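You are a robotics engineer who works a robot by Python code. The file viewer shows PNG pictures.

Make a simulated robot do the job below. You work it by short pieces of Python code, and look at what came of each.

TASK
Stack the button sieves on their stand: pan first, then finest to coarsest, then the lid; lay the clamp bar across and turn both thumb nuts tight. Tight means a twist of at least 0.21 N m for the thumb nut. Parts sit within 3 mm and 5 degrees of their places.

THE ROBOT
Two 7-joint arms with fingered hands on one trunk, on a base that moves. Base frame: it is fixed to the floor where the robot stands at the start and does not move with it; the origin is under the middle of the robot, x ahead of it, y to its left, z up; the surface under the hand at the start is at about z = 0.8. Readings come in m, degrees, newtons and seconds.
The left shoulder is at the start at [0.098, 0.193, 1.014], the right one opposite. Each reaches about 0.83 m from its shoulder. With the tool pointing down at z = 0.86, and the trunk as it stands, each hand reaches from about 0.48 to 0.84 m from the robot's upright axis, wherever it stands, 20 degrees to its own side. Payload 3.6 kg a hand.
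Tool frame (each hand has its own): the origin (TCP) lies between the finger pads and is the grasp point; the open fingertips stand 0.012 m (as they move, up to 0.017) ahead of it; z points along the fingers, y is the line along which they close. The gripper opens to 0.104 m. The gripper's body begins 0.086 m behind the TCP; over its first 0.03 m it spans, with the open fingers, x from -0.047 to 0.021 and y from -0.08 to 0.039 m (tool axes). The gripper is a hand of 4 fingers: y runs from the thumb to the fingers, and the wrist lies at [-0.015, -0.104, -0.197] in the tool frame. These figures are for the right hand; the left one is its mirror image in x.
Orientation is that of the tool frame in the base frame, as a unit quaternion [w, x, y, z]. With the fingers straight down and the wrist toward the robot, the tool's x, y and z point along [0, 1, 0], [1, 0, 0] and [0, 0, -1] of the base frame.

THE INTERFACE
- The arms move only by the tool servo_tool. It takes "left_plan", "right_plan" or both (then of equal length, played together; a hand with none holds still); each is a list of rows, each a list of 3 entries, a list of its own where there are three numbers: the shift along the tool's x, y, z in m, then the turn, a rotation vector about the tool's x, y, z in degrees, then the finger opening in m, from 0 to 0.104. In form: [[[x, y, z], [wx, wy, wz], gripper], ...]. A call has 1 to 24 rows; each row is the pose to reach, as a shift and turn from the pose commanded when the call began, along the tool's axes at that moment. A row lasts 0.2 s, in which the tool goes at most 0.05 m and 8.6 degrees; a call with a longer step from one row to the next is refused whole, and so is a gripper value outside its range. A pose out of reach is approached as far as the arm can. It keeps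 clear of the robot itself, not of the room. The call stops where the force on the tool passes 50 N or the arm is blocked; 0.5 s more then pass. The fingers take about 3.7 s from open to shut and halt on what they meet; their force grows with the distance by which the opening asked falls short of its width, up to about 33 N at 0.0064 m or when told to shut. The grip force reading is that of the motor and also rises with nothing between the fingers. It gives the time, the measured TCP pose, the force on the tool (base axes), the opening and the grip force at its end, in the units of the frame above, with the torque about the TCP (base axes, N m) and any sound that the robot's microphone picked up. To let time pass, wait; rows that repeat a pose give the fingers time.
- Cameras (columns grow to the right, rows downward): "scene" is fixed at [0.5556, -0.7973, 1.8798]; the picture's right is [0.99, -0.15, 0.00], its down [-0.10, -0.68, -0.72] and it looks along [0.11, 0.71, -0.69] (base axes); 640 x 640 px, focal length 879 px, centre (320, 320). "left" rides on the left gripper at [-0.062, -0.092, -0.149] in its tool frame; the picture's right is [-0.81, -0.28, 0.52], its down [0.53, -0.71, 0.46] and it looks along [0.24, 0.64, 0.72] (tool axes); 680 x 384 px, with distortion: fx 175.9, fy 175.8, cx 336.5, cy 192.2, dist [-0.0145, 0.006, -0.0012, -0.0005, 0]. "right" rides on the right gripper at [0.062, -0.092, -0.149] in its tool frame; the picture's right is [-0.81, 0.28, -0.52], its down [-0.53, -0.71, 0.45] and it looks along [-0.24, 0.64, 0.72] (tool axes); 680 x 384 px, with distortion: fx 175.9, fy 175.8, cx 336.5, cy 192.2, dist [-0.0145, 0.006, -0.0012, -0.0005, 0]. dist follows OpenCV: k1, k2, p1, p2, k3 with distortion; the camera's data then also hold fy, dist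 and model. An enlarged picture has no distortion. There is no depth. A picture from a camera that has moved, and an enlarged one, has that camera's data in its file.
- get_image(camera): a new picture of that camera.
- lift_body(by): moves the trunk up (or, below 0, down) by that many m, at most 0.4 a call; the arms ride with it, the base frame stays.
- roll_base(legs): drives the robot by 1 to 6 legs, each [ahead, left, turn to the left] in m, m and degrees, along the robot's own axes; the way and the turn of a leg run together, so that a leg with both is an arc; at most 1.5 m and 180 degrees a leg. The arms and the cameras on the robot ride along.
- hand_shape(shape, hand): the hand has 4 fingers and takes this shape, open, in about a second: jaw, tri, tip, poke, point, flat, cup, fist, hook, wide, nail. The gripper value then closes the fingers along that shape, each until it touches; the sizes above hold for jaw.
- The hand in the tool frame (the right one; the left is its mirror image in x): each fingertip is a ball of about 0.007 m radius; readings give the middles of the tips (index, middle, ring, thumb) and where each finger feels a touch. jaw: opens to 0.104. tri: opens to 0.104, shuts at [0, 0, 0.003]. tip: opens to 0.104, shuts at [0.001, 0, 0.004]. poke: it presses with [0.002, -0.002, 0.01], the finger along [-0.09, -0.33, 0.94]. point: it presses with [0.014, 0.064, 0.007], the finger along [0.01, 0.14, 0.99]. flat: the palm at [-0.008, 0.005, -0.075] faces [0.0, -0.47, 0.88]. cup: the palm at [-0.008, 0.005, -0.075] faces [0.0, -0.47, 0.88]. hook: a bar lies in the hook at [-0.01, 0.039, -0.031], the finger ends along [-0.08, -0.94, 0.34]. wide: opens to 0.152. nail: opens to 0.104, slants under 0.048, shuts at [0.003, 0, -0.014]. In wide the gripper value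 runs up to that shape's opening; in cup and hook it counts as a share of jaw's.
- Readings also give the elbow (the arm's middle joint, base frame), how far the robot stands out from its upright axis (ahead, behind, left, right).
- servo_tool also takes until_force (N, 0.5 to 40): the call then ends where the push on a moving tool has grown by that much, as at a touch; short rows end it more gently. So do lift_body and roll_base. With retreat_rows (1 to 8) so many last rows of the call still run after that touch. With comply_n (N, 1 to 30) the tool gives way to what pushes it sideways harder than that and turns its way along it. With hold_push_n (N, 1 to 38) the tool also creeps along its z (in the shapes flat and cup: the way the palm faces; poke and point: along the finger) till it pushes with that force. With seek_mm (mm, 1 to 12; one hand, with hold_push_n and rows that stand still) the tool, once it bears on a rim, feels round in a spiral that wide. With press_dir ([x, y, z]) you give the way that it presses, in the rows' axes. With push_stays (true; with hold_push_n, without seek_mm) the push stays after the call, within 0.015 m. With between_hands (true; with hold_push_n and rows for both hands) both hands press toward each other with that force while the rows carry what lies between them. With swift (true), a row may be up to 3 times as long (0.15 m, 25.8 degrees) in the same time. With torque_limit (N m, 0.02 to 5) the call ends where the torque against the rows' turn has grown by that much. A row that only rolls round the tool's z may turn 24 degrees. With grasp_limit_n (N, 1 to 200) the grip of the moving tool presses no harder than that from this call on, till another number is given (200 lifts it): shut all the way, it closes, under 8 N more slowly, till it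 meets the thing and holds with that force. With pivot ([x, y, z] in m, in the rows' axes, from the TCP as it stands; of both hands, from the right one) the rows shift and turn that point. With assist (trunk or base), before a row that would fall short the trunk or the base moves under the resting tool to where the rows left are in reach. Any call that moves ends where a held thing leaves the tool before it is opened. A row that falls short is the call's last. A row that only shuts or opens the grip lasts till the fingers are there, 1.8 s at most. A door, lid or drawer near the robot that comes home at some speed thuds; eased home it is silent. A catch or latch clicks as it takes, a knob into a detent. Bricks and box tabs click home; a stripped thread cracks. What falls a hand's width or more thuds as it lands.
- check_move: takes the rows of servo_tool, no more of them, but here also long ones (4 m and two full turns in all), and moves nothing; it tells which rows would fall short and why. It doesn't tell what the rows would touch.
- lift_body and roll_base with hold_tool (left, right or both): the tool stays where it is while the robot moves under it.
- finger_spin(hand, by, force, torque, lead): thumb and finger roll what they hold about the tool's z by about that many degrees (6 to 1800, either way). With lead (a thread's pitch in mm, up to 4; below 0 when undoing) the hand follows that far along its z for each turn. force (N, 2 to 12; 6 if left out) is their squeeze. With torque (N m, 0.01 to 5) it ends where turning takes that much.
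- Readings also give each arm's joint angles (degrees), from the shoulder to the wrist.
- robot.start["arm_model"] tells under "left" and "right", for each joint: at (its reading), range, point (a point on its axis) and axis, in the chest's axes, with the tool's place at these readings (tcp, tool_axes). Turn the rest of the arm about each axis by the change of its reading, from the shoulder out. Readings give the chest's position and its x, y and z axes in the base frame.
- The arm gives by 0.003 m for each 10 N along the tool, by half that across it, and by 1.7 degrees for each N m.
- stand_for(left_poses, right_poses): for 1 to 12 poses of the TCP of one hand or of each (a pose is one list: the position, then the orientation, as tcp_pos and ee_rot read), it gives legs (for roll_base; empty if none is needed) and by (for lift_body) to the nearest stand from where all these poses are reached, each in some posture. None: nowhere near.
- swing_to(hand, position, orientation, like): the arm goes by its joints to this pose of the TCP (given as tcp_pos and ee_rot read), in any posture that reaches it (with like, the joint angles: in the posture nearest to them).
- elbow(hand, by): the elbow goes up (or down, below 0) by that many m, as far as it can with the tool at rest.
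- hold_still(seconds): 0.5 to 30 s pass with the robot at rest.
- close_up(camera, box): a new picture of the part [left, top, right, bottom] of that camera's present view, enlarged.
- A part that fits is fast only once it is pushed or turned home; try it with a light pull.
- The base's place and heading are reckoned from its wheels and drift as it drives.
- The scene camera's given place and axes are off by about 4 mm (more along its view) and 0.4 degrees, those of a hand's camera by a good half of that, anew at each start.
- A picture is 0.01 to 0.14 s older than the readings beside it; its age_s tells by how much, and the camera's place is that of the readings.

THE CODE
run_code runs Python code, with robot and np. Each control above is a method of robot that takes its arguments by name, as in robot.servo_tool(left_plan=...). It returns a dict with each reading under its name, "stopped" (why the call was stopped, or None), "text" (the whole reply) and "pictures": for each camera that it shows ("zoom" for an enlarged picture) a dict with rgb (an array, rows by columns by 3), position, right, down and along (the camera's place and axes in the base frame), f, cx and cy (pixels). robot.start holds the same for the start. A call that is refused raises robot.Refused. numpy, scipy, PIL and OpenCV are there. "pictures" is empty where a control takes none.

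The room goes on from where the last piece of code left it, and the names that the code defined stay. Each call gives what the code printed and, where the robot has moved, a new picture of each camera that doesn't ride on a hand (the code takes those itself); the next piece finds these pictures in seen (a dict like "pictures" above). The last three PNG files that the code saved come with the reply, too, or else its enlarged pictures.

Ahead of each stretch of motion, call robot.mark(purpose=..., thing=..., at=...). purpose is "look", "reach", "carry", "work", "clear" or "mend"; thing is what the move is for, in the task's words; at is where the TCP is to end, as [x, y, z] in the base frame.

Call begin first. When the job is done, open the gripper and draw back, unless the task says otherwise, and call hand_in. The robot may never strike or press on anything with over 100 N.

Request:
begin()

```text
The code runs in /workdir/runs/start0.
t: 0.0
left_tcp_pos: [0.4711, 0.3561, 1.182]
left_ee_rot: [0.0, 0.706, 0.708, 0.0]
left_contact_force: [0.2, 0.2, -0.4]
left_torque: [0.0, 0.02, -0.02]
left_finger_gap: 0.1038
left_grip_force: 0.1
left_shape: jaw
left_fingertips: [[-0.0059, 0.0578, 0.0022], [0.011, 0.0589, 0.004], [0.0283, 0.06, -0.0002], [0.0, -0.0594, 0.0019]]
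left_joint angles: [163.0, 59.3, -63.5, 83.8, 86.4, -115.2, 23.5]
left_elbow: [0.2372, 0.4462, 1.132]
right_tcp_pos: [0.5631, -0.0848, 1.1633]
right_ee_rot: [0.0, 0.707, 0.707, 0.0]
right_contact_force: [0.0, -0.9, -0.3]
right_torque: [0.01, -0.02, 0.04]
right_finger_gap: 0.1037
right_grip_force: 0.1
right_shape: jaw
right_fingertips: [[0.0056, 0.0578, 0.0035], [-0.0112, 0.0585, 0.0039], [-0.0285, 0.0584, 0.0003], [-0.0003, -0.0592, 0.0022]]
right_joint angles: [153.8, 21.7, -60.7, 76.0, -106.6, 111.7, -131.4]
right_elbow: [0.3582, -0.2834, 1.1633]
trunk travel left (down, up): [-0.242, 0.294]
robot x, y, heading: [0.0013, 0.0001, 0.1]
stands out: [0.64, 0.293, 0.517, 0.362]
chest position: [0.0819, -0.0003, 1.0264]
chest axes: [[0.7968, 0.0, -0.6043], [0.0, 1.0, 0.0], [0.6043, 0.0, 0.7968]]
at 0 s; pictures: scene
```

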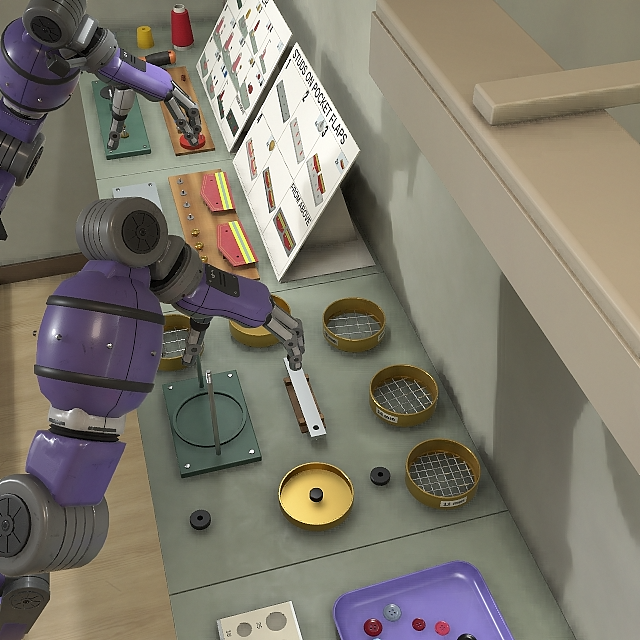

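```python
from PIL import Image
import json
print(robot.start.keys())
print(robot.start['arm_model'])
def save(p,name):
    Image.fromarray(np.asarray(p['rgb']).astype(np.uint8)).save(name)
r=robot.close_up(camera='scene',box=[140,260,500,560])
print(r['text']); print({k:v for k,v in r['pictures']['zoom'].items() if k!='rgb'}, r['pictures']['zoom']['rgb'].shape)
save(r['pictures']['zoom'],'a.png')
r=robot.get_image(camera='right');save(r['pictures']['right'],'b.png');print({k:v for k,v in r['pictures']['right'].items() if k!='rgb'})
r=robot.get_image(camera='left');save(r['pictures']['left'],'c.png')
```

```text
dict_keys(['stopped', 'text', 't', 'left_tcp_pos', 'left_ee_rot', 'left_contact_force', 'left_torque', 'left_finger_gap', 'left_grip_force', 'left_shape', 'left_fingertips', 'left_joint angles', 'left_elbow', 'right_tcp_pos', 'right_ee_rot', 'right_contact_force', 'right_torque', 'right_finger_gap', 'right_grip_force', 'right_shape', 'right_fingertips', 'right_joint angles', 'right_elbow', 'trunk travel left (down, up)', 'robot x, y, heading', 'stands out', 'chest position', 'chest axes', 'pictures', 'arm_model'])
{'left': {'at': [162.95, 59.35, -63.55, 83.76, 86.36, -115.17, 23.45], 'range': [[-66.0, 170.0], [-23.0, 147.0], [-147.0, 147.0], [2.0, 144.0], [-164.0, 164.0], [-115.0, 115.0], [-172.0, 172.0]], 'point': [[0.02, 0.1246, 0.0], [0.02, 0.1926, 0.0], [0.034, 0.2731, 0.0456], [0.0608, 0.4477, 0.1773], [0.0489, 0.4409, 0.273], [0.0131, 0.3704, 0.4522], [0.0661, 0.3704, 0.4372]], 'axis': [[0.0, -1.0, 0.0], [-0.9561, 0.0, 0.2931], [-0.1494, -0.8603, -0.4874], [0.9683, -0.2271, 0.104], [0.1827, 0.3602, -0.9148], [-0.1085, -0.9174, -0.3829], [-0.9621, 0.0, 0.2727]], 'slides': [False, False, False, False, False, False, False], 'tcp': [0.2155, 0.3554, 0.3581], 'tool_axes':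 [[-0.0001, 1.0, 0.0], [0.7968, 0.0001, 0.6042], [0.6042, 0.0, -0.7968]]}, 'right': {'at': [153.8, 21.67, -60.67, 75.99, -106.65, 111.73, -131.42], 'range': [[-66.0, 170.0], [-23.0, 147.0], [-147.0, 147.0], [2.0, 144.0], [-164.0, 164.0], [-115.0, 115.0], [-172.0, 172.0]], 'point': [[0.02, -0.1246, 0.0], [0.02, -0.1926, 0.0], [0.0584, -0.2272, 0.078], [0.1394, -0.2842, 0.2749], [0.1356, -0.2362, 0.3587], [0.0986, -0.0997, 0.4942], [0.1515, -0.0997, 0.4793]], 'axis': [[0.0, -1.0, 0.0], [0.8972, 0.0, -0.4416], [0.4104, -0.3693, 0.8338], [-0.8621, -0.4552, 0.2227], [-0.1892, 0.6967, 0.692], [-0.2035, 0.6616, -0.7217], [0.9624, -0.0002, -0.2715]], 'slides': [False, False, False, False, False, False, False], 'tcp': [0.3011, -0.0848, 0.4004], 'tool_axes': [[0.0002, 1.0, -0.0001], [0.7961, -0.0002, 0.6052], [0.6052, -0.0002, -0.7961]]}}
1.78 times; it has an f, cx and cy of its own
{'position': array([ 0.5556, -0.7973,  1.8798]), 'right': array([ 0.9893, -0.146 ,  0.    ]), 'down': array([-0.1011, -0.6846, -0.7219]), 'along': array([ 0.1054,  0.7141, -0.692 ]), 'f': 1563.0, 'cx': 320.0, 'cy': 160.0, 'age_s': 0.046} (640, 640, 3)
{'position': array([ 0.4714, -0.0238,  1.3117]), 'right': array([ 0.2743, -0.8108,  0.5171]), 'down': array([-0.7134, -0.5321, -0.4559]), 'along': array([ 0.6448, -0.2439, -0.7245]), 'f': 175.9, 'cx': 336.5, 'cy': 192.2, 'fy': 175.8, 'dist': array([-0.0145,  0.006 , -0.0012, -0.0005,  0.    ]), 'model': 'radial', 'age_s': 0.037}
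at 0 s; pictures: a.png, b.png, c.png
```

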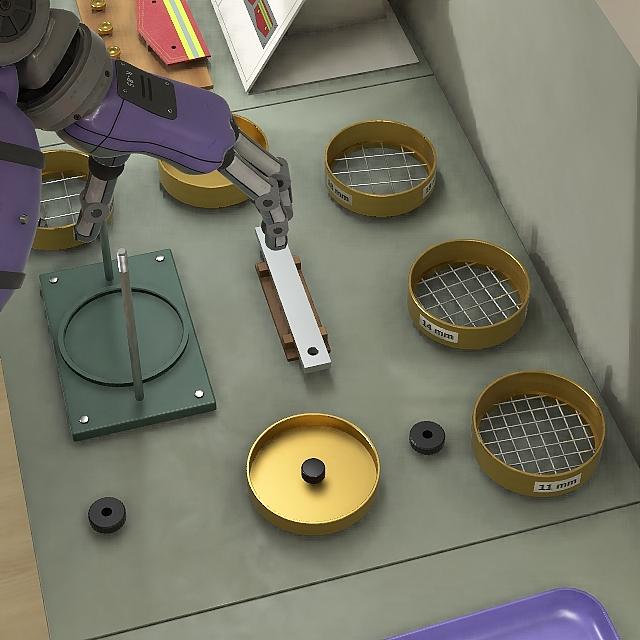

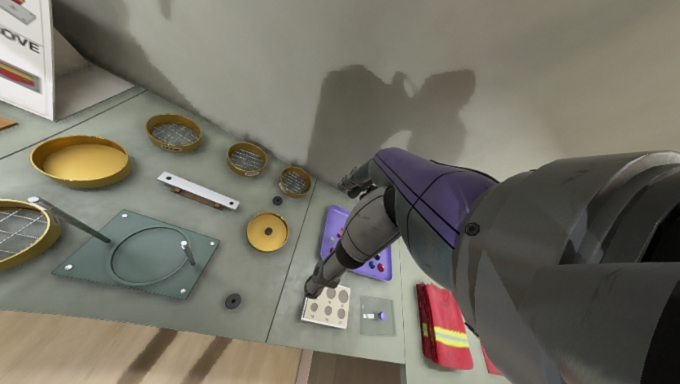

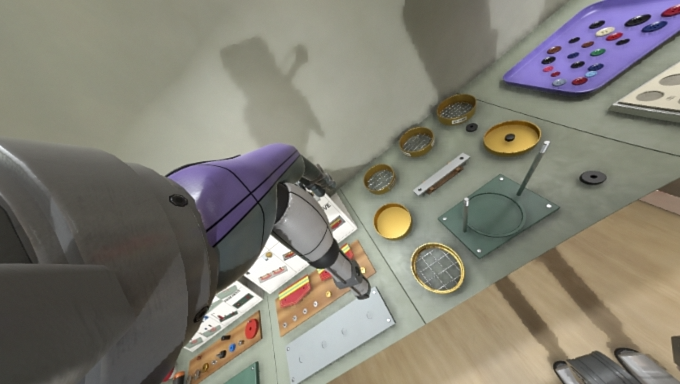

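```python
P0={}
P0['scene']=robot.get_image(camera='scene')['pictures']['scene']
P0['right']=robot.get_image(camera='right')['pictures']['right']
P0['left']=robot.get_image(camera='left')['pictures']['left']
Z={}
def zoom(cam,box,name):
    r=robot.close_up(camera=cam,box=box); p=r['pictures']['zoom']; Z[name]=p; save(p,name+'.png'); print(name,p['rgb'].shape,{k:(np.round(v,4) if k not in('model',) else v) for k,v in p.items() if k!='rgb'}); return p
zoom('scene',[150,355,280,485],'stand')
zoom('scene',[265,440,405,580],'lid')
zoom('scene',[250,340,360,450],'bar')
```

```text
stand (640, 640, 3) {'position': array([ 0.5556, -0.7973,  1.8798]), 'right': array([ 0.9893, -0.146 ,  0.    ]), 'down': array([-0.1011, -0.6846, -0.7219]), 'along': array([ 0.1054,  0.7141, -0.692 ]), 'f': np.float64(4328.3), 'cx': np.float64(836.9), 'cy': np.float64(-172.3), 'age_s': np.float64(0.046)}
lid (640, 640, 3) {'position': array([ 0.5556, -0.7973,  1.8798]), 'right': array([ 0.9893, -0.146 ,  0.    ]), 'down': array([-0.1011, -0.6846, -0.7219]), 'along': array([ 0.1054,  0.7141, -0.692 ]), 'f': np.float64(4019.2), 'cx': np.float64(251.4), 'cy': np.float64(-548.6), 'age_s': np.float64(0.046)}
bar (640, 640, 3) {'position': array([ 0.5556, -0.7973,  1.8798]), 'right': array([ 0.9893, -0.146 ,  0.    ]), 'down': array([-0.1011, -0.6846, -0.7219]), 'along': array([ 0.1054,  0.7141, -0.692 ]), 'f': np.float64(5115.3), 'cx': np.float64(407.3), 'cy': np.float64(-116.4), 'age_s': np.float64(0.046)}
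at 0 s; pictures: stand.png, lid.png, bar.png
```

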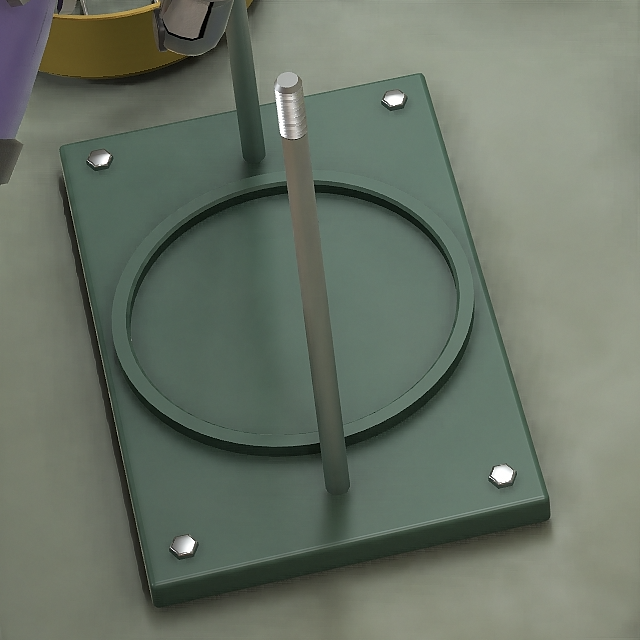

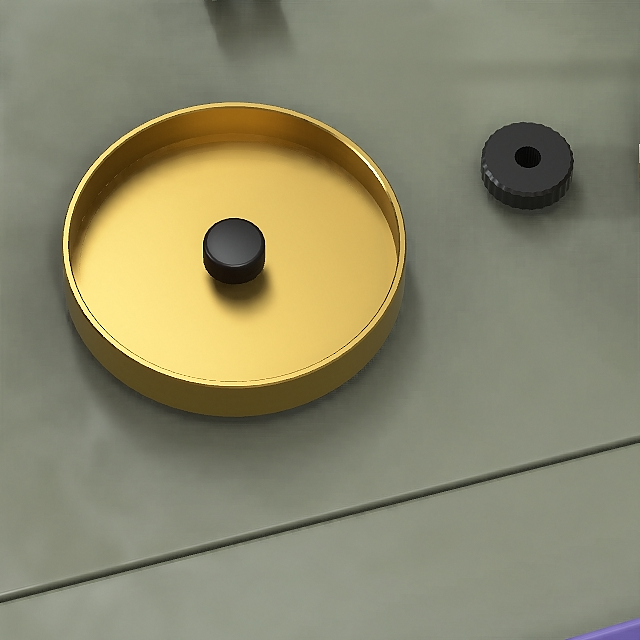

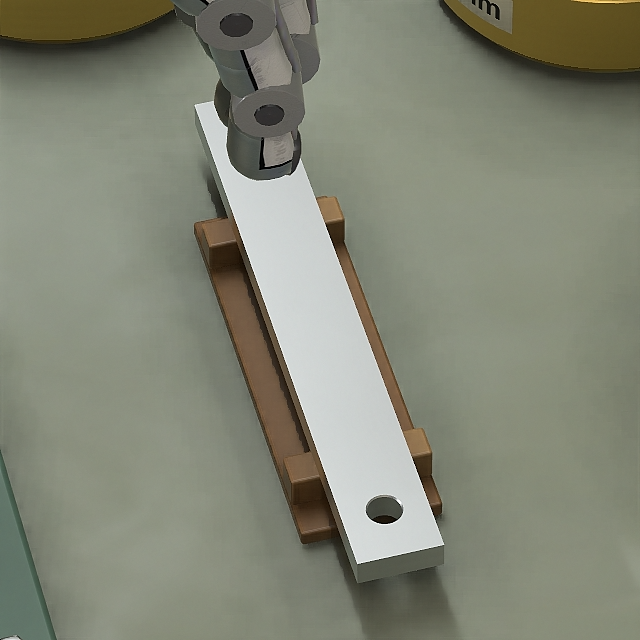

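```python
zoom('scene',[390,420,497,527],'s11')
zoom('scene',[350,345,457,452],'s14')
zoom('scene',[300,270,407,377],'s18')
```

```text
s11 (640, 640, 3) {'position': array([ 0.5556, -0.7973,  1.8798]), 'right': array([ 0.9893, -0.146 ,  0.    ]), 'down': array([-0.1011, -0.6846, -0.7219]), 'along': array([ 0.1054,  0.7141, -0.692 ]), 'f': np.float64(5258.7), 'cx': np.float64(-418.7), 'cy': np.float64(-598.1), 'age_s': np.float64(0.046)}
s14 (640, 640, 3) {'position': array([ 0.5556, -0.7973,  1.8798]), 'right': array([ 0.9893, -0.146 ,  0.    ]), 'down': array([-0.1011, -0.6846, -0.7219]), 'along': array([ 0.1054,  0.7141, -0.692 ]), 'f': np.float64(5258.7), 'cx': np.float64(-179.4), 'cy': np.float64(-149.5), 'age_s': np.float64(0.046)}
s18 (640, 640, 3) {'position': array([ 0.5556, -0.7973,  1.8798]), 'right': array([ 0.9893, -0.146 ,  0.    ]), 'down': array([-0.1011, -0.6846, -0.7219]), 'along': array([ 0.1054,  0.7141, -0.692 ]), 'f': np.float64(5258.7), 'cx': np.float64(119.6), 'cy': np.float64(299.1), 'age_s': np.float64(0.046)}
at 0 s; pictures: s11.png, s14.png, s18.png
```

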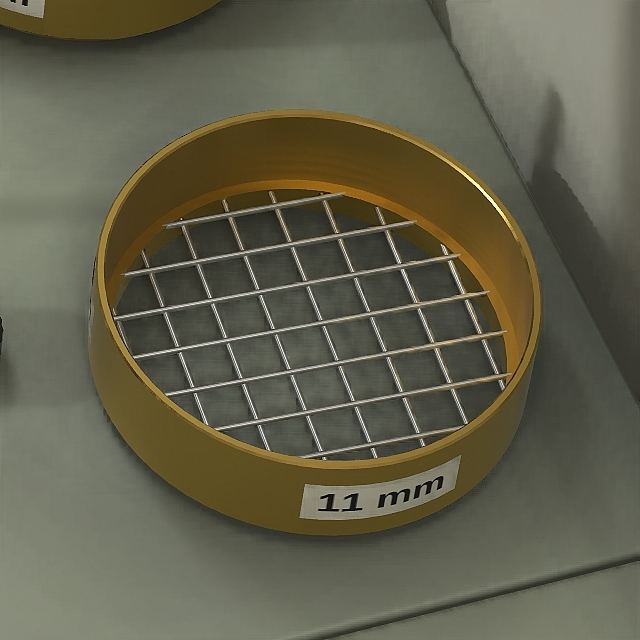

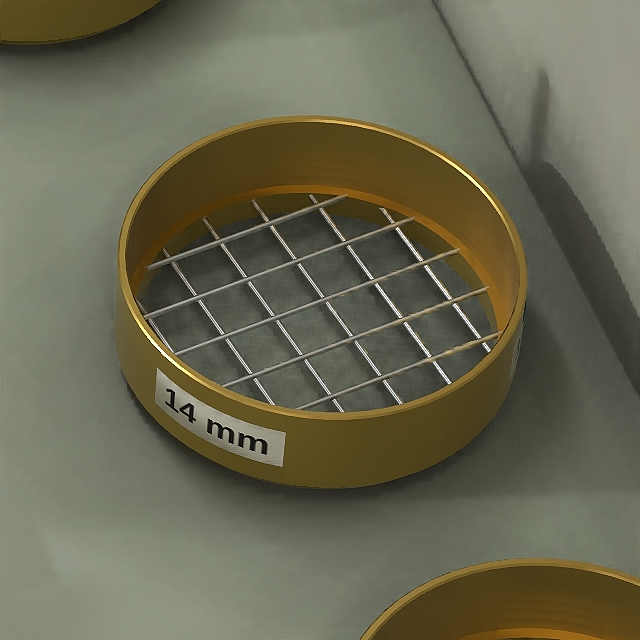

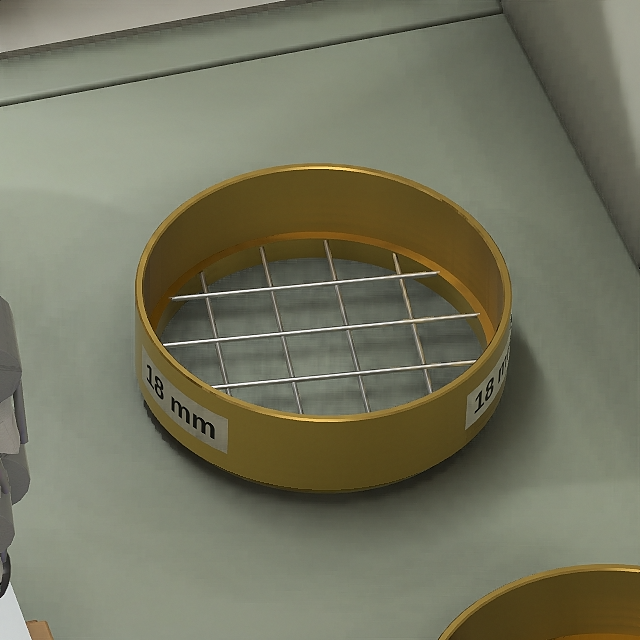

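```python
zoom('left',[360,180,490,310],'L1')
zoom('right',[0,100,230,330],'R1')
zoom('left',[420,120,620,280],'L2')
```

```text
L1 (385, 680, 3) {'position': array([0.3783, 0.2945, 1.3303]), 'right': array([-0.2748, -0.8104, -0.5175]), 'down': array([-0.7135,  0.5327, -0.4552]), 'along': array([ 0.6445,  0.2442, -0.7246]), 'f': np.float64(514.2), 'cx': np.float64(78.5), 'cy': np.float64(35.6), 'age_s': np.float64(0.046)}
R1 (385, 680, 3) {'position': array([ 0.4714, -0.0238,  1.3117]), 'right': array([ 0.2743, -0.8108,  0.5171]), 'down': array([-0.7134, -0.5321, -0.4559]), 'along': array([ 0.6448, -0.2439, -0.7245]), 'f': np.float64(291.7), 'cx': np.float64(576.1), 'cy': np.float64(153.5), 'age_s': np.float64(0.037)}
L2 (385, 680, 3) {'position': array([0.3783, 0.2945, 1.3303]), 'right': array([-0.2748, -0.8104, -0.5175]), 'down': array([-0.7135,  0.5327, -0.4552]), 'along': array([ 0.6445,  0.2442, -0.7246]), 'f': np.float64(418.6), 'cx': np.float64(-97.0), 'cy': np.float64(172.6), 'age_s': np.float64(0.046)}
at 0 s; pictures: L1.png, R1.png, L2.png
```

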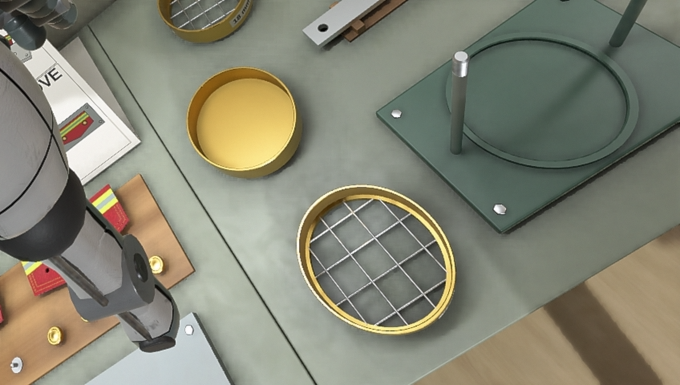

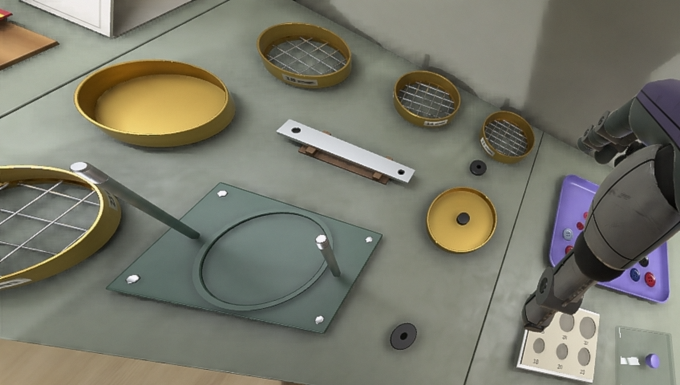

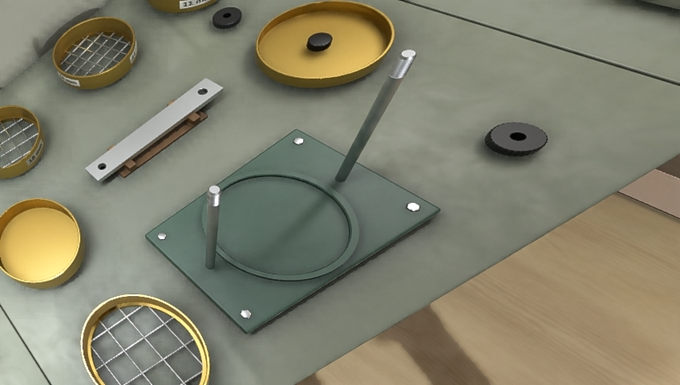

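```python
import cv2
from scipy.spatial.transform import Rotation as Rot
from scipy.optimize import least_squares
def camR(p):
    M=np.array([p['right'],p['down'],p['along']],float)
    u,s,vt=np.linalg.svd(M); return u@vt
def proj(p,X):
    X=np.atleast_2d(X); c=(X-p['position'])@camR(p).T
    x=c[:,0]/c[:,2]; y=c[:,1]/c[:,2]
    if 'dist' in p and p.get('dist') is not None:
        k1,k2,p1,p2,k3=p['dist']; r2=x*x+y*y; k=1+k1*r2+k2*r2**2+k3*r2**3
        x,y=x*k+2*p1*x*y+p2*(r2+2*x*x), y*k+p1*(r2+2*y*y)+2*p2*x*y
    return np.c_[p['cx']+p['f']*x,p['cy']+p.get('fy',p['f'])*y]
def ray(p,uv):
    if 'dist' in p and p.get('dist') is not None:
        K=np.array([[p['f'],0,p['cx']],[0,p['fy'],p['cy']],[0,0,1]])
        x,y=cv2.undistortPointsIter(np.array([[uv]],float),K,np.array(p['dist']),None,None,(3,100,1e-9))[0,0]
    else:
        x=(uv[0]-p['cx'])/p['f']; y=(uv[1]-p['cy'])/p['f']
    d=camR(p).T@np.array([x,y,1.]); return d/np.linalg.norm(d)
def onz(p,uv,z):
    d=ray(p,uv); return p['position']+d*(z-p['position'][2])/d[2]
def tri(obs):
    A=np.zeros((3,3));b=np.zeros(3)
    for p,uv in obs:
        d=ray(p,uv);M=np.eye(3)-np.outer(d,d);A+=M;b+=M@p['position']
    X=np.linalg.solve(A,b)
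    return X,[round(1000*np.linalg.norm(np.cross(X-p['position'],ray(p,uv))),1) for p,uv in obs]
np.set_printoptions(precision=4,suppress=True,linewidth=160)
S,R1,L2=Z['stand'],Z['R1'],Z['L2']
pts={'b_fl':[(S,(394,98)),(R1,(221.5,193.5)),(L2,(162.5,236))],
'b_nl':[(S,(99,158)),(R1,(133,279)),(L2,(246,314))],
'b_nr':[(S,(183,544)),(R1,(320,319.5)),(L2,(413,207))],
'b_fr':[(S,(502,473)),(R1,(369,239.5)),(L2,(298.5,141))],
'rodR':[(S,(288,79)),(R1,(321,239)),(L2,(409,53))],
'rodL':[(R1,(78,166)),(L2,(214,189))],
'holeR':[(Z['bar'],(384,509)),(R1,(401.5,172)),(L2,(203,91))],
'holeL':[(R1,(295.5,130)),(L2,(102,166.5))],
'knob':[(Z['lid'],(234,241)),(R1,(463,218)),(L2,(320,40))],
'nutF':[(Z['lid'],(527,156)),(R1,(479,167)),(L2,(228,15))],
'nutN':[(P0['scene'],(200,518)),(R1,(403.5,336)),(L2,(518,136))]}
for k,v in pts.items(): print(k,*tri(v))
print(onz(Z['s11'],(318,287),0.835),onz(Z['s14'],(322,266),.835),onz(Z['s18'],(323,292),.835),onz(Z['L1'],(242,119),.835),onz(Z['L1'],(376,260),.835))
```

```text
b_fl [0.5509 0.2122 0.8008] [np.float64(3.9), np.float64(5.6), np.float64(2.4)]
b_nl [0.4505 0.1988 0.8008] [np.float64(3.9), np.float64(5.0), np.float64(1.8)]
b_nr [0.4729 0.0316 0.8029] [np.float64(2.7), np.float64(3.7), np.float64(1.8)]
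b_fr [0.5731 0.0454 0.8024] [np.float64(2.4), np.float64(4.1), np.float64(2.4)]
rodR [0.522  0.0485 0.9882] [np.float64(3.5), np.float64(4.6), np.float64(2.4)]
rodL [0.5004 0.1941 0.995 ] [np.float64(0.6), np.float64(0.6)]
holeR [0.6774 0.07   0.8121] [np.float64(3.0), np.float64(4.0), np.float64(2.9)]
holeL [0.6536 0.2159 0.8221] [np.float64(1.0), np.float64(1.0)]
knob [ 0.6596 -0.0502  0.8096] [np.float64(2.0), np.float64(3.8), np.float64(2.8)]
nutF [ 0.7612 -0.0261  0.8032] [np.float64(2.5), np.float64(3.3), np.float64(3.0)]
nutN [ 0.4878 -0.0647  0.8034] [np.float64(2.5), np.float64(4.2), np.float64(2.5)]
[ 0.8471 -0.0544  0.835 ] [0.823  0.1039 0.835 ] [0.773  0.2753 0.835 ] [0.6053 0.332  0.835 ] [0.4488 0.2976 0.835 ]
at 0 s; pictures: none, as the robot has not moved
```

```python
def zoom_at(cam,X,mag,name,base=None,sv=True):
    p=base if base is not None else robot.get_image(camera=cam)['pictures'][cam]
    u,v=proj(p,np.array(X,float))[0]; H,W=p['rgb'].shape[:2]
    w,h=W/mag,H/mag
    l=min(max(u-w/2,0),W-w); t=min(max(v-h/2,0),H-h)
    r=robot.close_up(camera=cam,box=[int(round(l)),int(round(t)),int(round(l+w)),int(round(t+h))])
    q=r['pictures']['zoom']; q['cam']=cam; Z[name]=q
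    if sv: save(q,name+'.png')
    return q
def montage(names,out,cols=2,sc=1):
    ims=[Z[n]['rgb'] if isinstance(n,str) else n for n in names]
    H=max(i.shape[0] for i in ims);W=max(i.shape[1] for i in ims)
    rows=(len(ims)+cols-1)//cols
    M=np.zeros((rows*H,cols*W,3),np.uint8)
    for k,i in enumerate(ims): M[(k//cols)*H:(k//cols)*H+i.shape[0],(k%cols)*W:(k%cols)*W+i.shape[1]]=i
    if sc!=1: M=cv2.resize(M,None,fx=sc,fy=sc,interpolation=cv2.INTER_CUBIC)
    Image.fromarray(M).save(out)
G={'s11':[0.8471,-0.0544,0.82],'s14':[0.823,0.1039,0.82],'s18':[0.773,0.2753,0.82],'pan':[0.6053,0.332,0.82],'s22':[0.4488,0.2976,0.82],'lid':[0.66,-0.05,0.81]}
for k,X in G.items():
    for c in ('left','right'):
        zoom_at(c,X,6 if (k not in('s22','pan') ) else 4,c[0]+'_'+k,P0[c],sv=False)
montage(['l_'+k for k in G],'a.png'); montage(['r_'+k for k in G],'b.png')
zoom_at('scene',G['pan'],6,'s_pan',P0['scene'],sv=False);zoom_at('scene',G['s22'],6,'s_s22',P0['scene'],sv=False)
montage(['s_pan','s_s22'],'c.png')
```

```text
at 0 s; pictures: a.png, b.png, c.png
```

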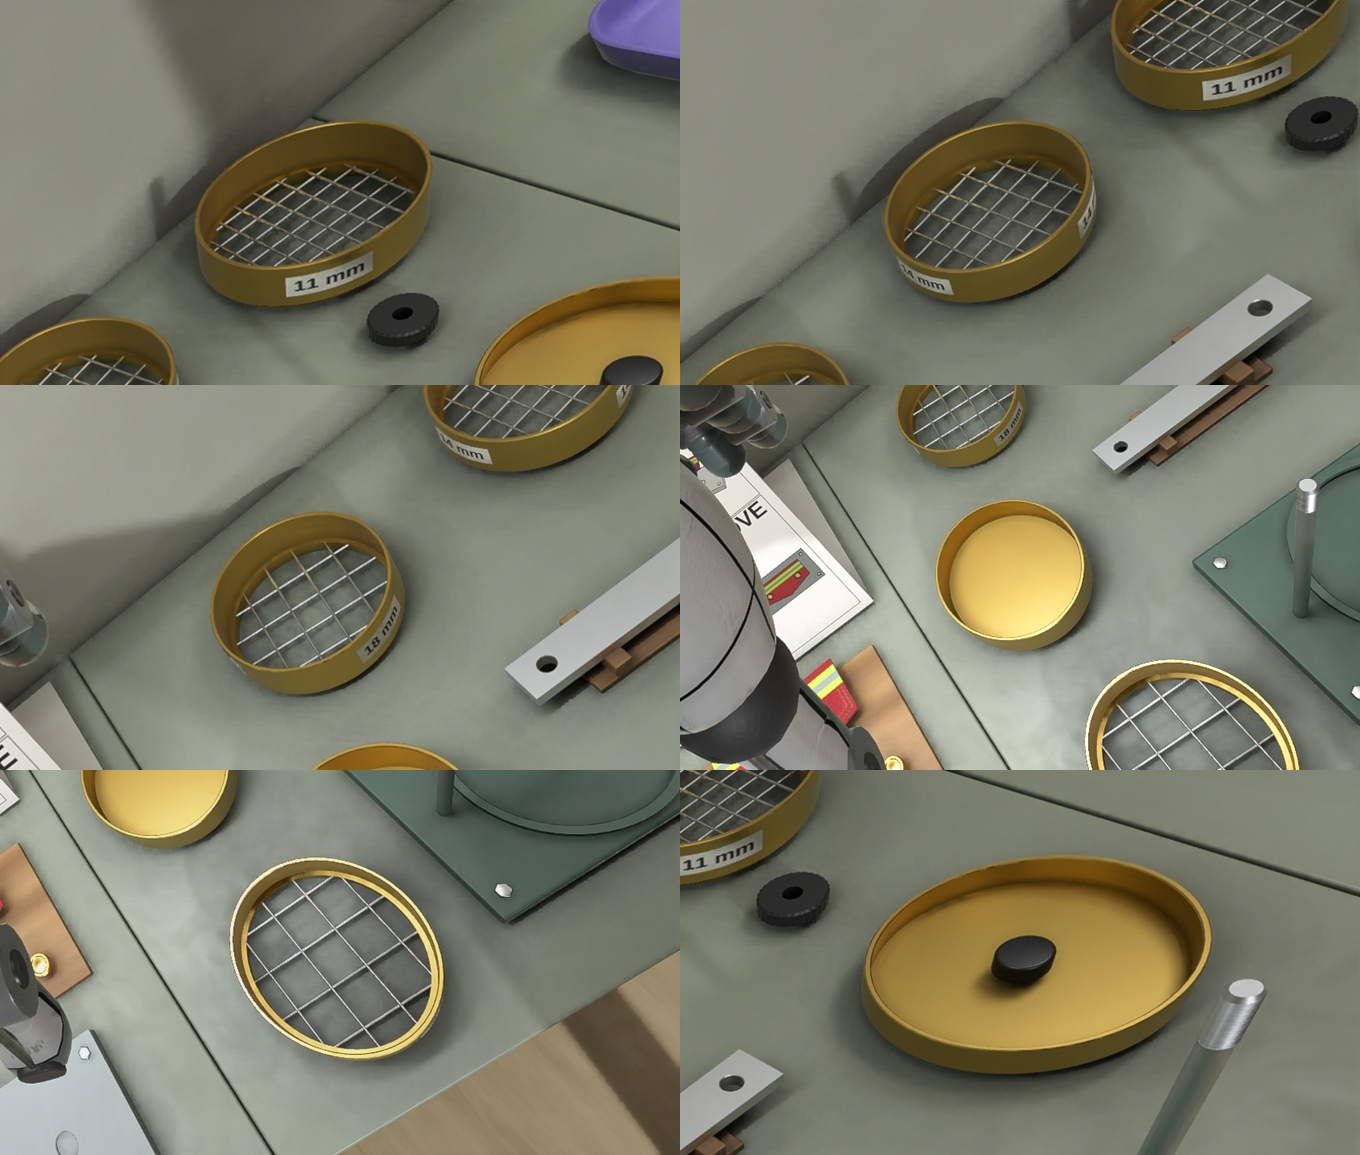

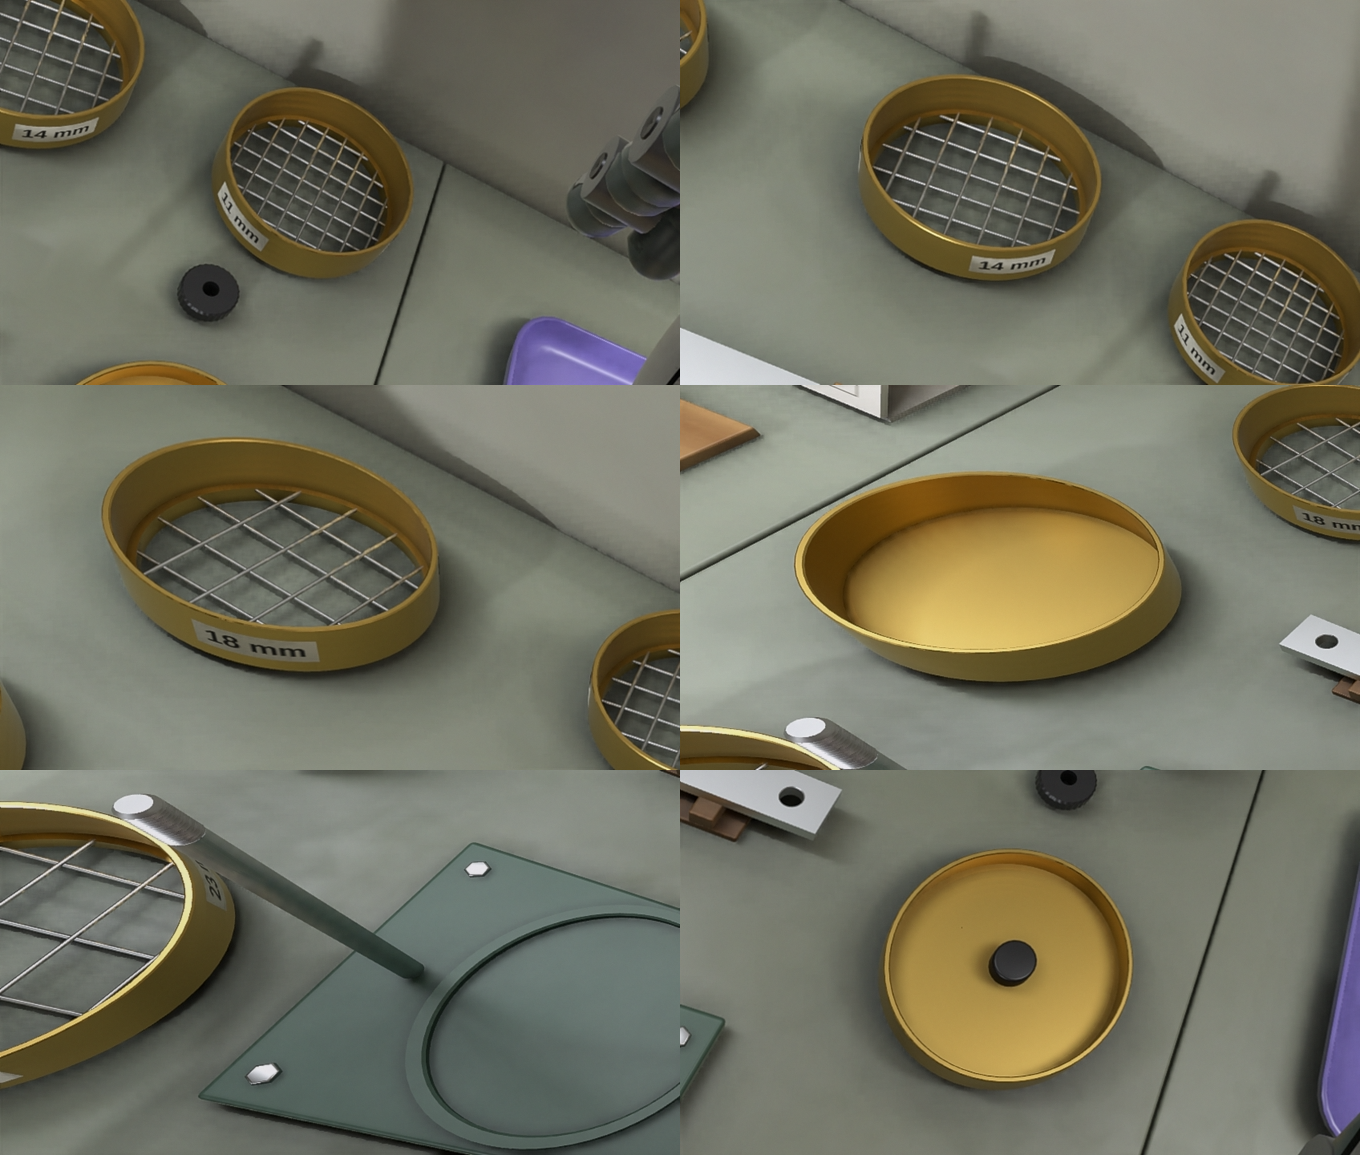

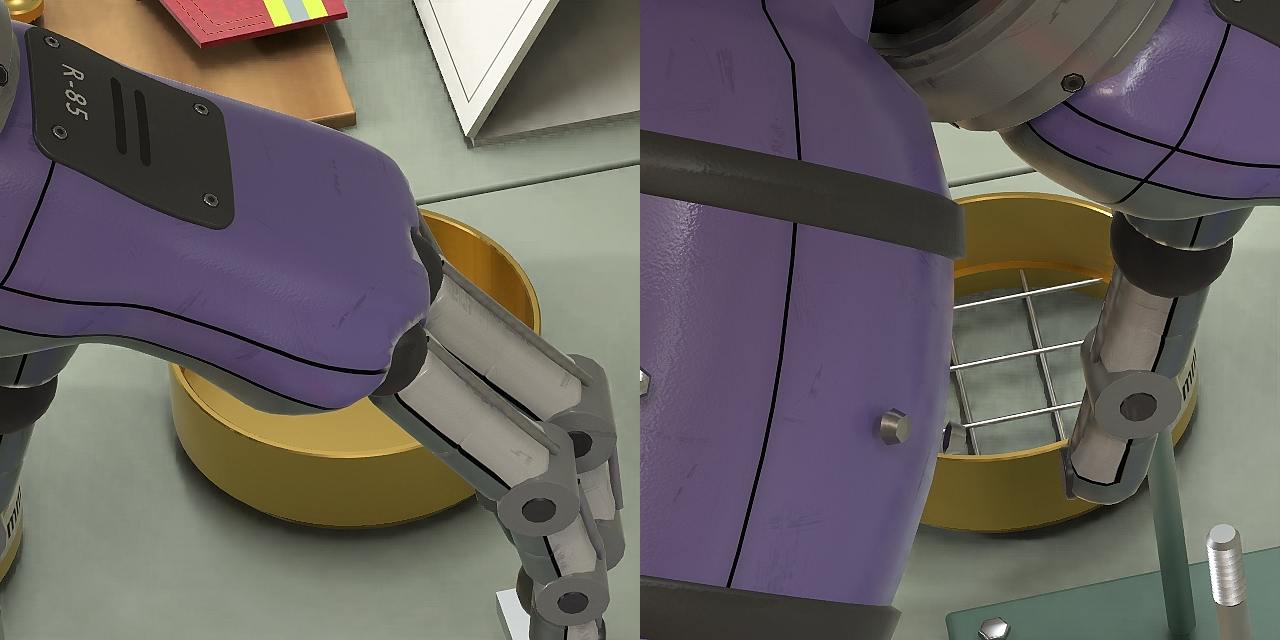

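```python
Fp={k:tri(v)[0] for k,v in pts.items()}
Fp['rodR'][2]=0.992
zoom_at('right',[0.4488,0.2976,0.82],3,'r_s22',P0['right'],sv=False)
def crop(p,X,half,sc):
    u,v=proj(p,X)[0]; l=int(round(u-half)); t=int(round(v-half))
    im=cv2.copyMakeBorder(np.asarray(p['rgb']).astype(np.uint8),400,400,400,400,cv2.BORDER_CONSTANT)[t+400:t+400+2*half,l+400:l+400+2*half]
    return cv2.resize(im,None,fx=sc,fy=sc,interpolation=cv2.INTER_CUBIC),(l,t,sc)
CR={}
for c,out in (('scene','a.png'),('left','b.png'),('right','c.png')):
    ims=[]
    for k,X in Fp.items():
        p=zoom_at(c,X,6,c[0]+'_'+k,P0[c],sv=False)
        im,o=crop(p,X,75 if c=='scene' else 50,2 if c=='scene' else 3); CR[c[0]+'_'+k]=o
        im=im.copy(); cv2.putText(im,k,(3,14),0,0.5,(255,0,0),1); ims.append(im)
    montage(ims,out,cols=4)
```

```text
at 0 s; pictures: a.png, b.png, c.png
```

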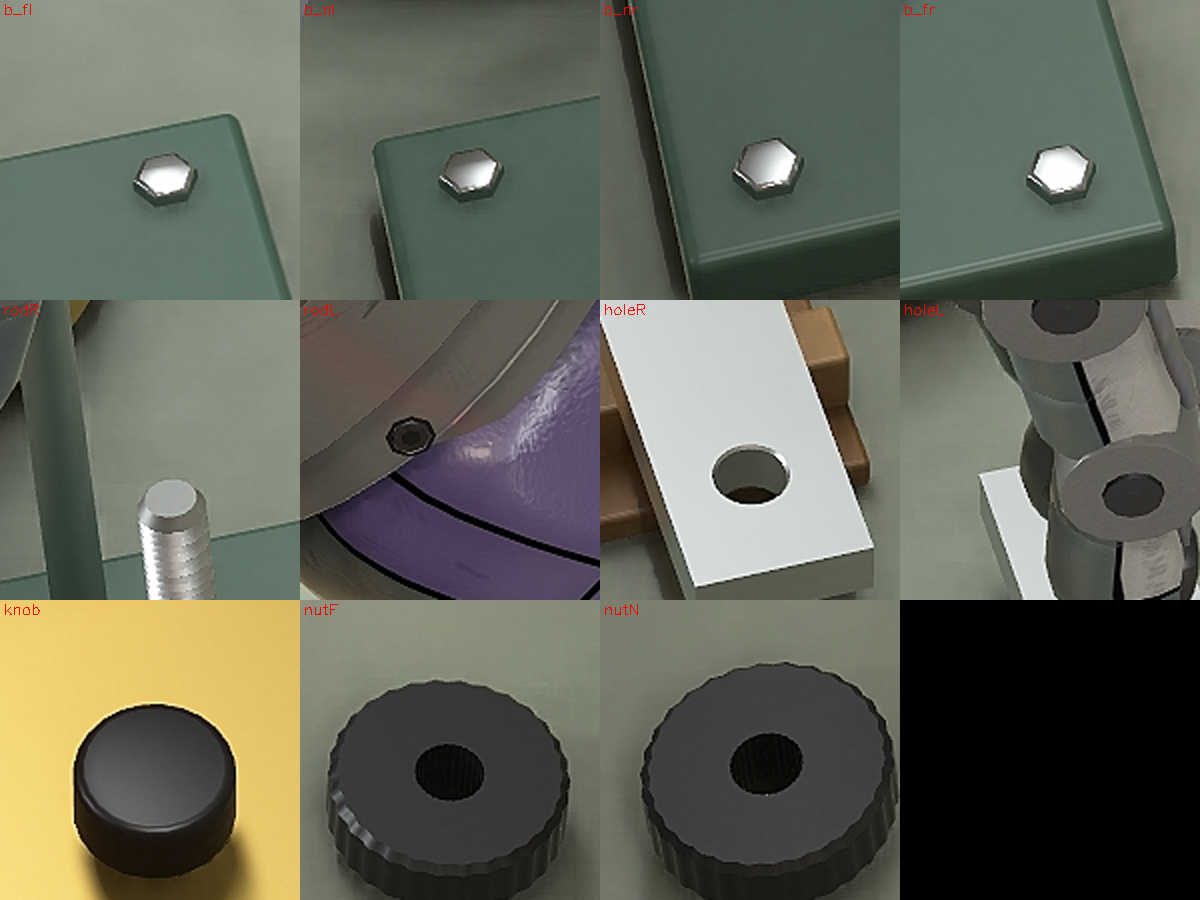

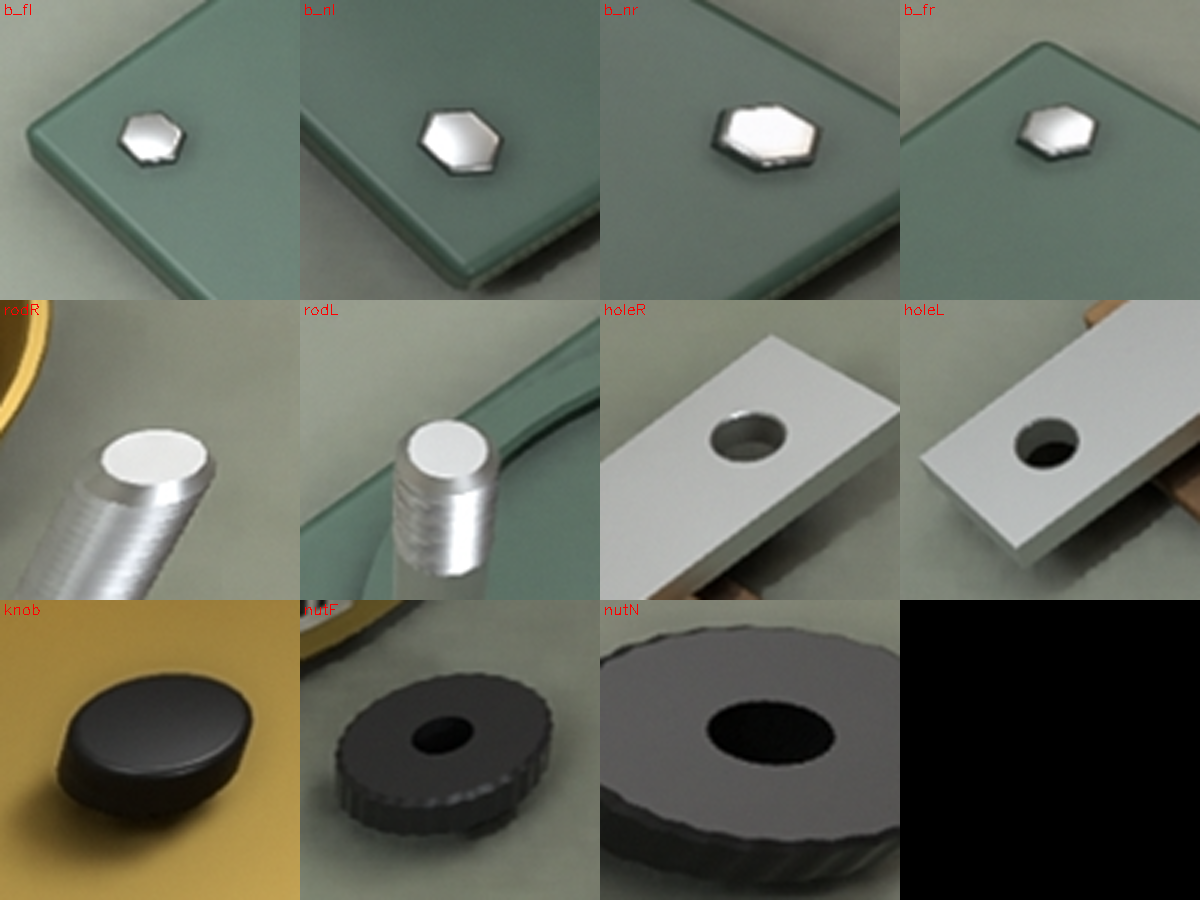

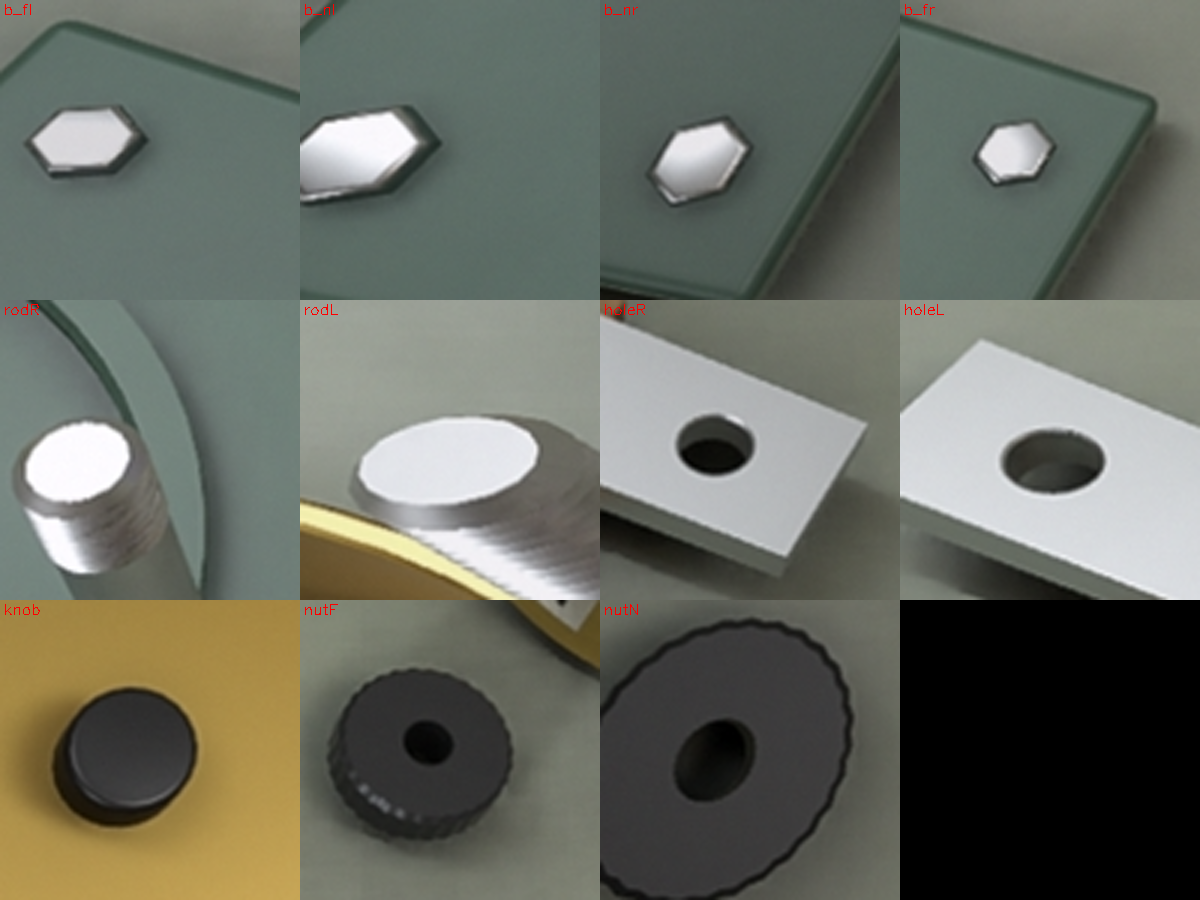

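```python
keys=list(Fp.keys())
clk={'s':{'b_fl':(165.5,175),'b_nl':(470.5,170),'b_nr':(767.5,164),'b_fr':(1061,170),'rodR':(171,497),'holeR':(751,474),'knob':(155,769),'nutF':(450,772),'nutN':(766,764)},
'l':{'b_fl':(151.5,135.5),'b_nl':(461,140),'b_nr':(769,134),'b_fr':(1059,129),'rodR':(154.5,457),'rodL':(448,448.5),'holeR':(748,436.5),'holeL':(1046.5,443.5),'knob':(160,724),'nutF':(443,735),'nutN':(771,732.5)},
'r':{'b_fl':(83,139),'b_nl':(351,152),'b_nr':(699.5,159.5),'b_fr':(1015,151),'rodR':(77,462),'rodL':(449,461),'holeR':(715.5,444.5),'holeL':(1053.5,461),'knob':(132,748),'nutF':(429,742.5),'nutN':(714.5,760)}}
PO=[]  # point observations: (pic,key,uv)
for c,d in clk.items():
    for k,(u,v) in d.items():
        i=keys.index(k); l,t,sc=CR[c+'_'+k]
        PO.append((Z[c+'_'+k],k,np.array([l+(u-300*(i%4))/sc,t+(v-300*(i//4))/sc])))
CAL={'scene':np.zeros(6),'left':np.zeros(6),'right':np.zeros(6)}
def cor(p,cal=None):
    e=(cal or CAL)[p['cam']]; R=camR(p); q=dict(p)
    q['position']=p['position']+R.T@e[:3]; R2=Rot.from_rotvec(e[3:]).as_matrix().T@R
    q['right'],q['down'],q['along']=R2; return q
for n in ('stand','lid','bar','s11','s14','s18'): Z[n]['cam']='scene'
for c in P0: P0[c]['cam']=c
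def unpack(x):
    cal={c:x[6*i:6*i+6] for i,c in enumerate(('scene','left','right'))}
    cx,cy,th,a,b,zb,hr,zr,bx,by,bth,bz=x[18:30]
    ex=np.array([np.cos(th),np.sin(th),0]);ey=np.array([-np.sin(th),np.cos(th),0]);C=np.array([cx,cy,zb]);Cr=np.array([cx,cy,zr])
    eb=np.array([-np.sin(bth),np.cos(bth),0]);B=np.array([bx,by,bz])
    X={'b_fl':C+a*ex+b*ey,'b_nl':C-a*ex+b*ey,'b_nr':C-a*ex-b*ey,'b_fr':C+a*ex-b*ey,'rodR':Cr-hr*ey,'rodL':Cr+hr*ey,'holeR':B-hr*eb,'holeL':B+hr*eb,'knob':x[30:33],'nutF':np.r_[x[33:35],x[37]],'nutN':x[35:38]}
    return cal,X
def res(x):
    cal,X=unpack(x); r=[]
    for p,k,uv in PO: r+=list((proj(cor(p,cal),X[k])[0]-uv)/(0.7 if k[0]=='b' or k=='knob' else 0.4))
    r+=list(cal['scene']/np.r_[.004,.004,.008,[np.radians(.4)]*3])
    for c in('left','right'): r+=list(cal[c]/np.r_[.0022,.0022,.003,[np.radians(.25)]*3])
    return np.array(r)
x0=np.r_[np.zeros(18),.512,.122,.135,.05,.085,.80,.074,.99,.665,.143,.16,.818,Fp['knob'],Fp['nutF'][:2],Fp['nutN']]
s=least_squares(res,x0,x_scale=0.001); cal,X=unpack(s.x); CAL=cal; F=X; xBA=s.x
print(np.round(s.fun,1)); 
for c in cal: print(c,cal[c][:3]*1000,np.degrees(cal[c][3:]))
print(s.x[18:30],np.degrees(s.x[[20,28]])); print(X)
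print(np.sqrt(np.diag(np.linalg.inv(s.jac.T@s.jac)))[18:]*1000)
```

```text
[-0.5 -0.4  0.1  0.1  0.3  0.2 -0.1 -0.3 -0.4 -0.   0.1  0.3 -0.1  0.   0.2  0.2  0.3 -0.4 -0.2  0.2 -0.1 -0.  -0.   0.1  0.  -0.2  0.   0.1 -0.1 -0.1  0.1
 -0.1  0.3  0.2 -0.2 -0.1 -0.   0.  -0.  -0.   0.1 -0.4  0.5  0.4  0.   0.3  0.3 -0.3 -0.2 -0.1  0.1  0.  -0.1  0.  -0.3 -0.6  0.1  0.1 -0.5  0.   0.2  0.6
 -0.7 -0.4 -0.7  0.9 -0.2 -0.6  0.4  0.1  0.8  0.   0.6 -0.3  0.2 -0.3 -0.2  0.5  0.6 -0.5]
scene [-2.7982 -1.7644 -5.218 ] [ 0.3731 -0.0718 -0.2384]
left [0.9147 0.2707 2.3118] [ 0.0121  0.145  -0.0851]
right [ 0.4924 -0.7625 -0.6079] [ 0.1372  0.1479 -0.1138]
[0.5105 0.1223 0.1352 0.05   0.0831 0.8125 0.072  0.9947 0.6642 0.1432 0.1349 0.8216] [7.7442 7.7289]
{'b_fl': array([0.5489, 0.2113, 0.8125]), 'b_nl': array([0.4498, 0.1979, 0.8125]), 'b_nr': array([0.4722, 0.0332, 0.8125]), 'b_fr': array([0.5713, 0.0467, 0.8125]), 'rodR': array([0.5202, 0.0509, 0.9947]), 'rodL': array([0.5008, 0.1936, 0.9947]), 'holeR': array([0.6739, 0.0719, 0.8216]), 'holeL': array([0.6545, 0.2146, 0.8216]), 'knob': array([ 0.6572, -0.0482,  0.8192]), 'nutF': array([ 0.7579, -0.0231,  0.8119]), 'nutN': array([ 0.487 , -0.0621,  0.8119])}
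[1.7371 1.5453 2.4132 0.2857 0.4657 3.489  0.3992 2.6172 2.1323 1.6441 2.6655 3.4436 2.0495 1.813  3.4486 2.4256 1.8458 1.6796 1.7567 3.476 ]
at 0 s; pictures: none, as the robot has not moved
```

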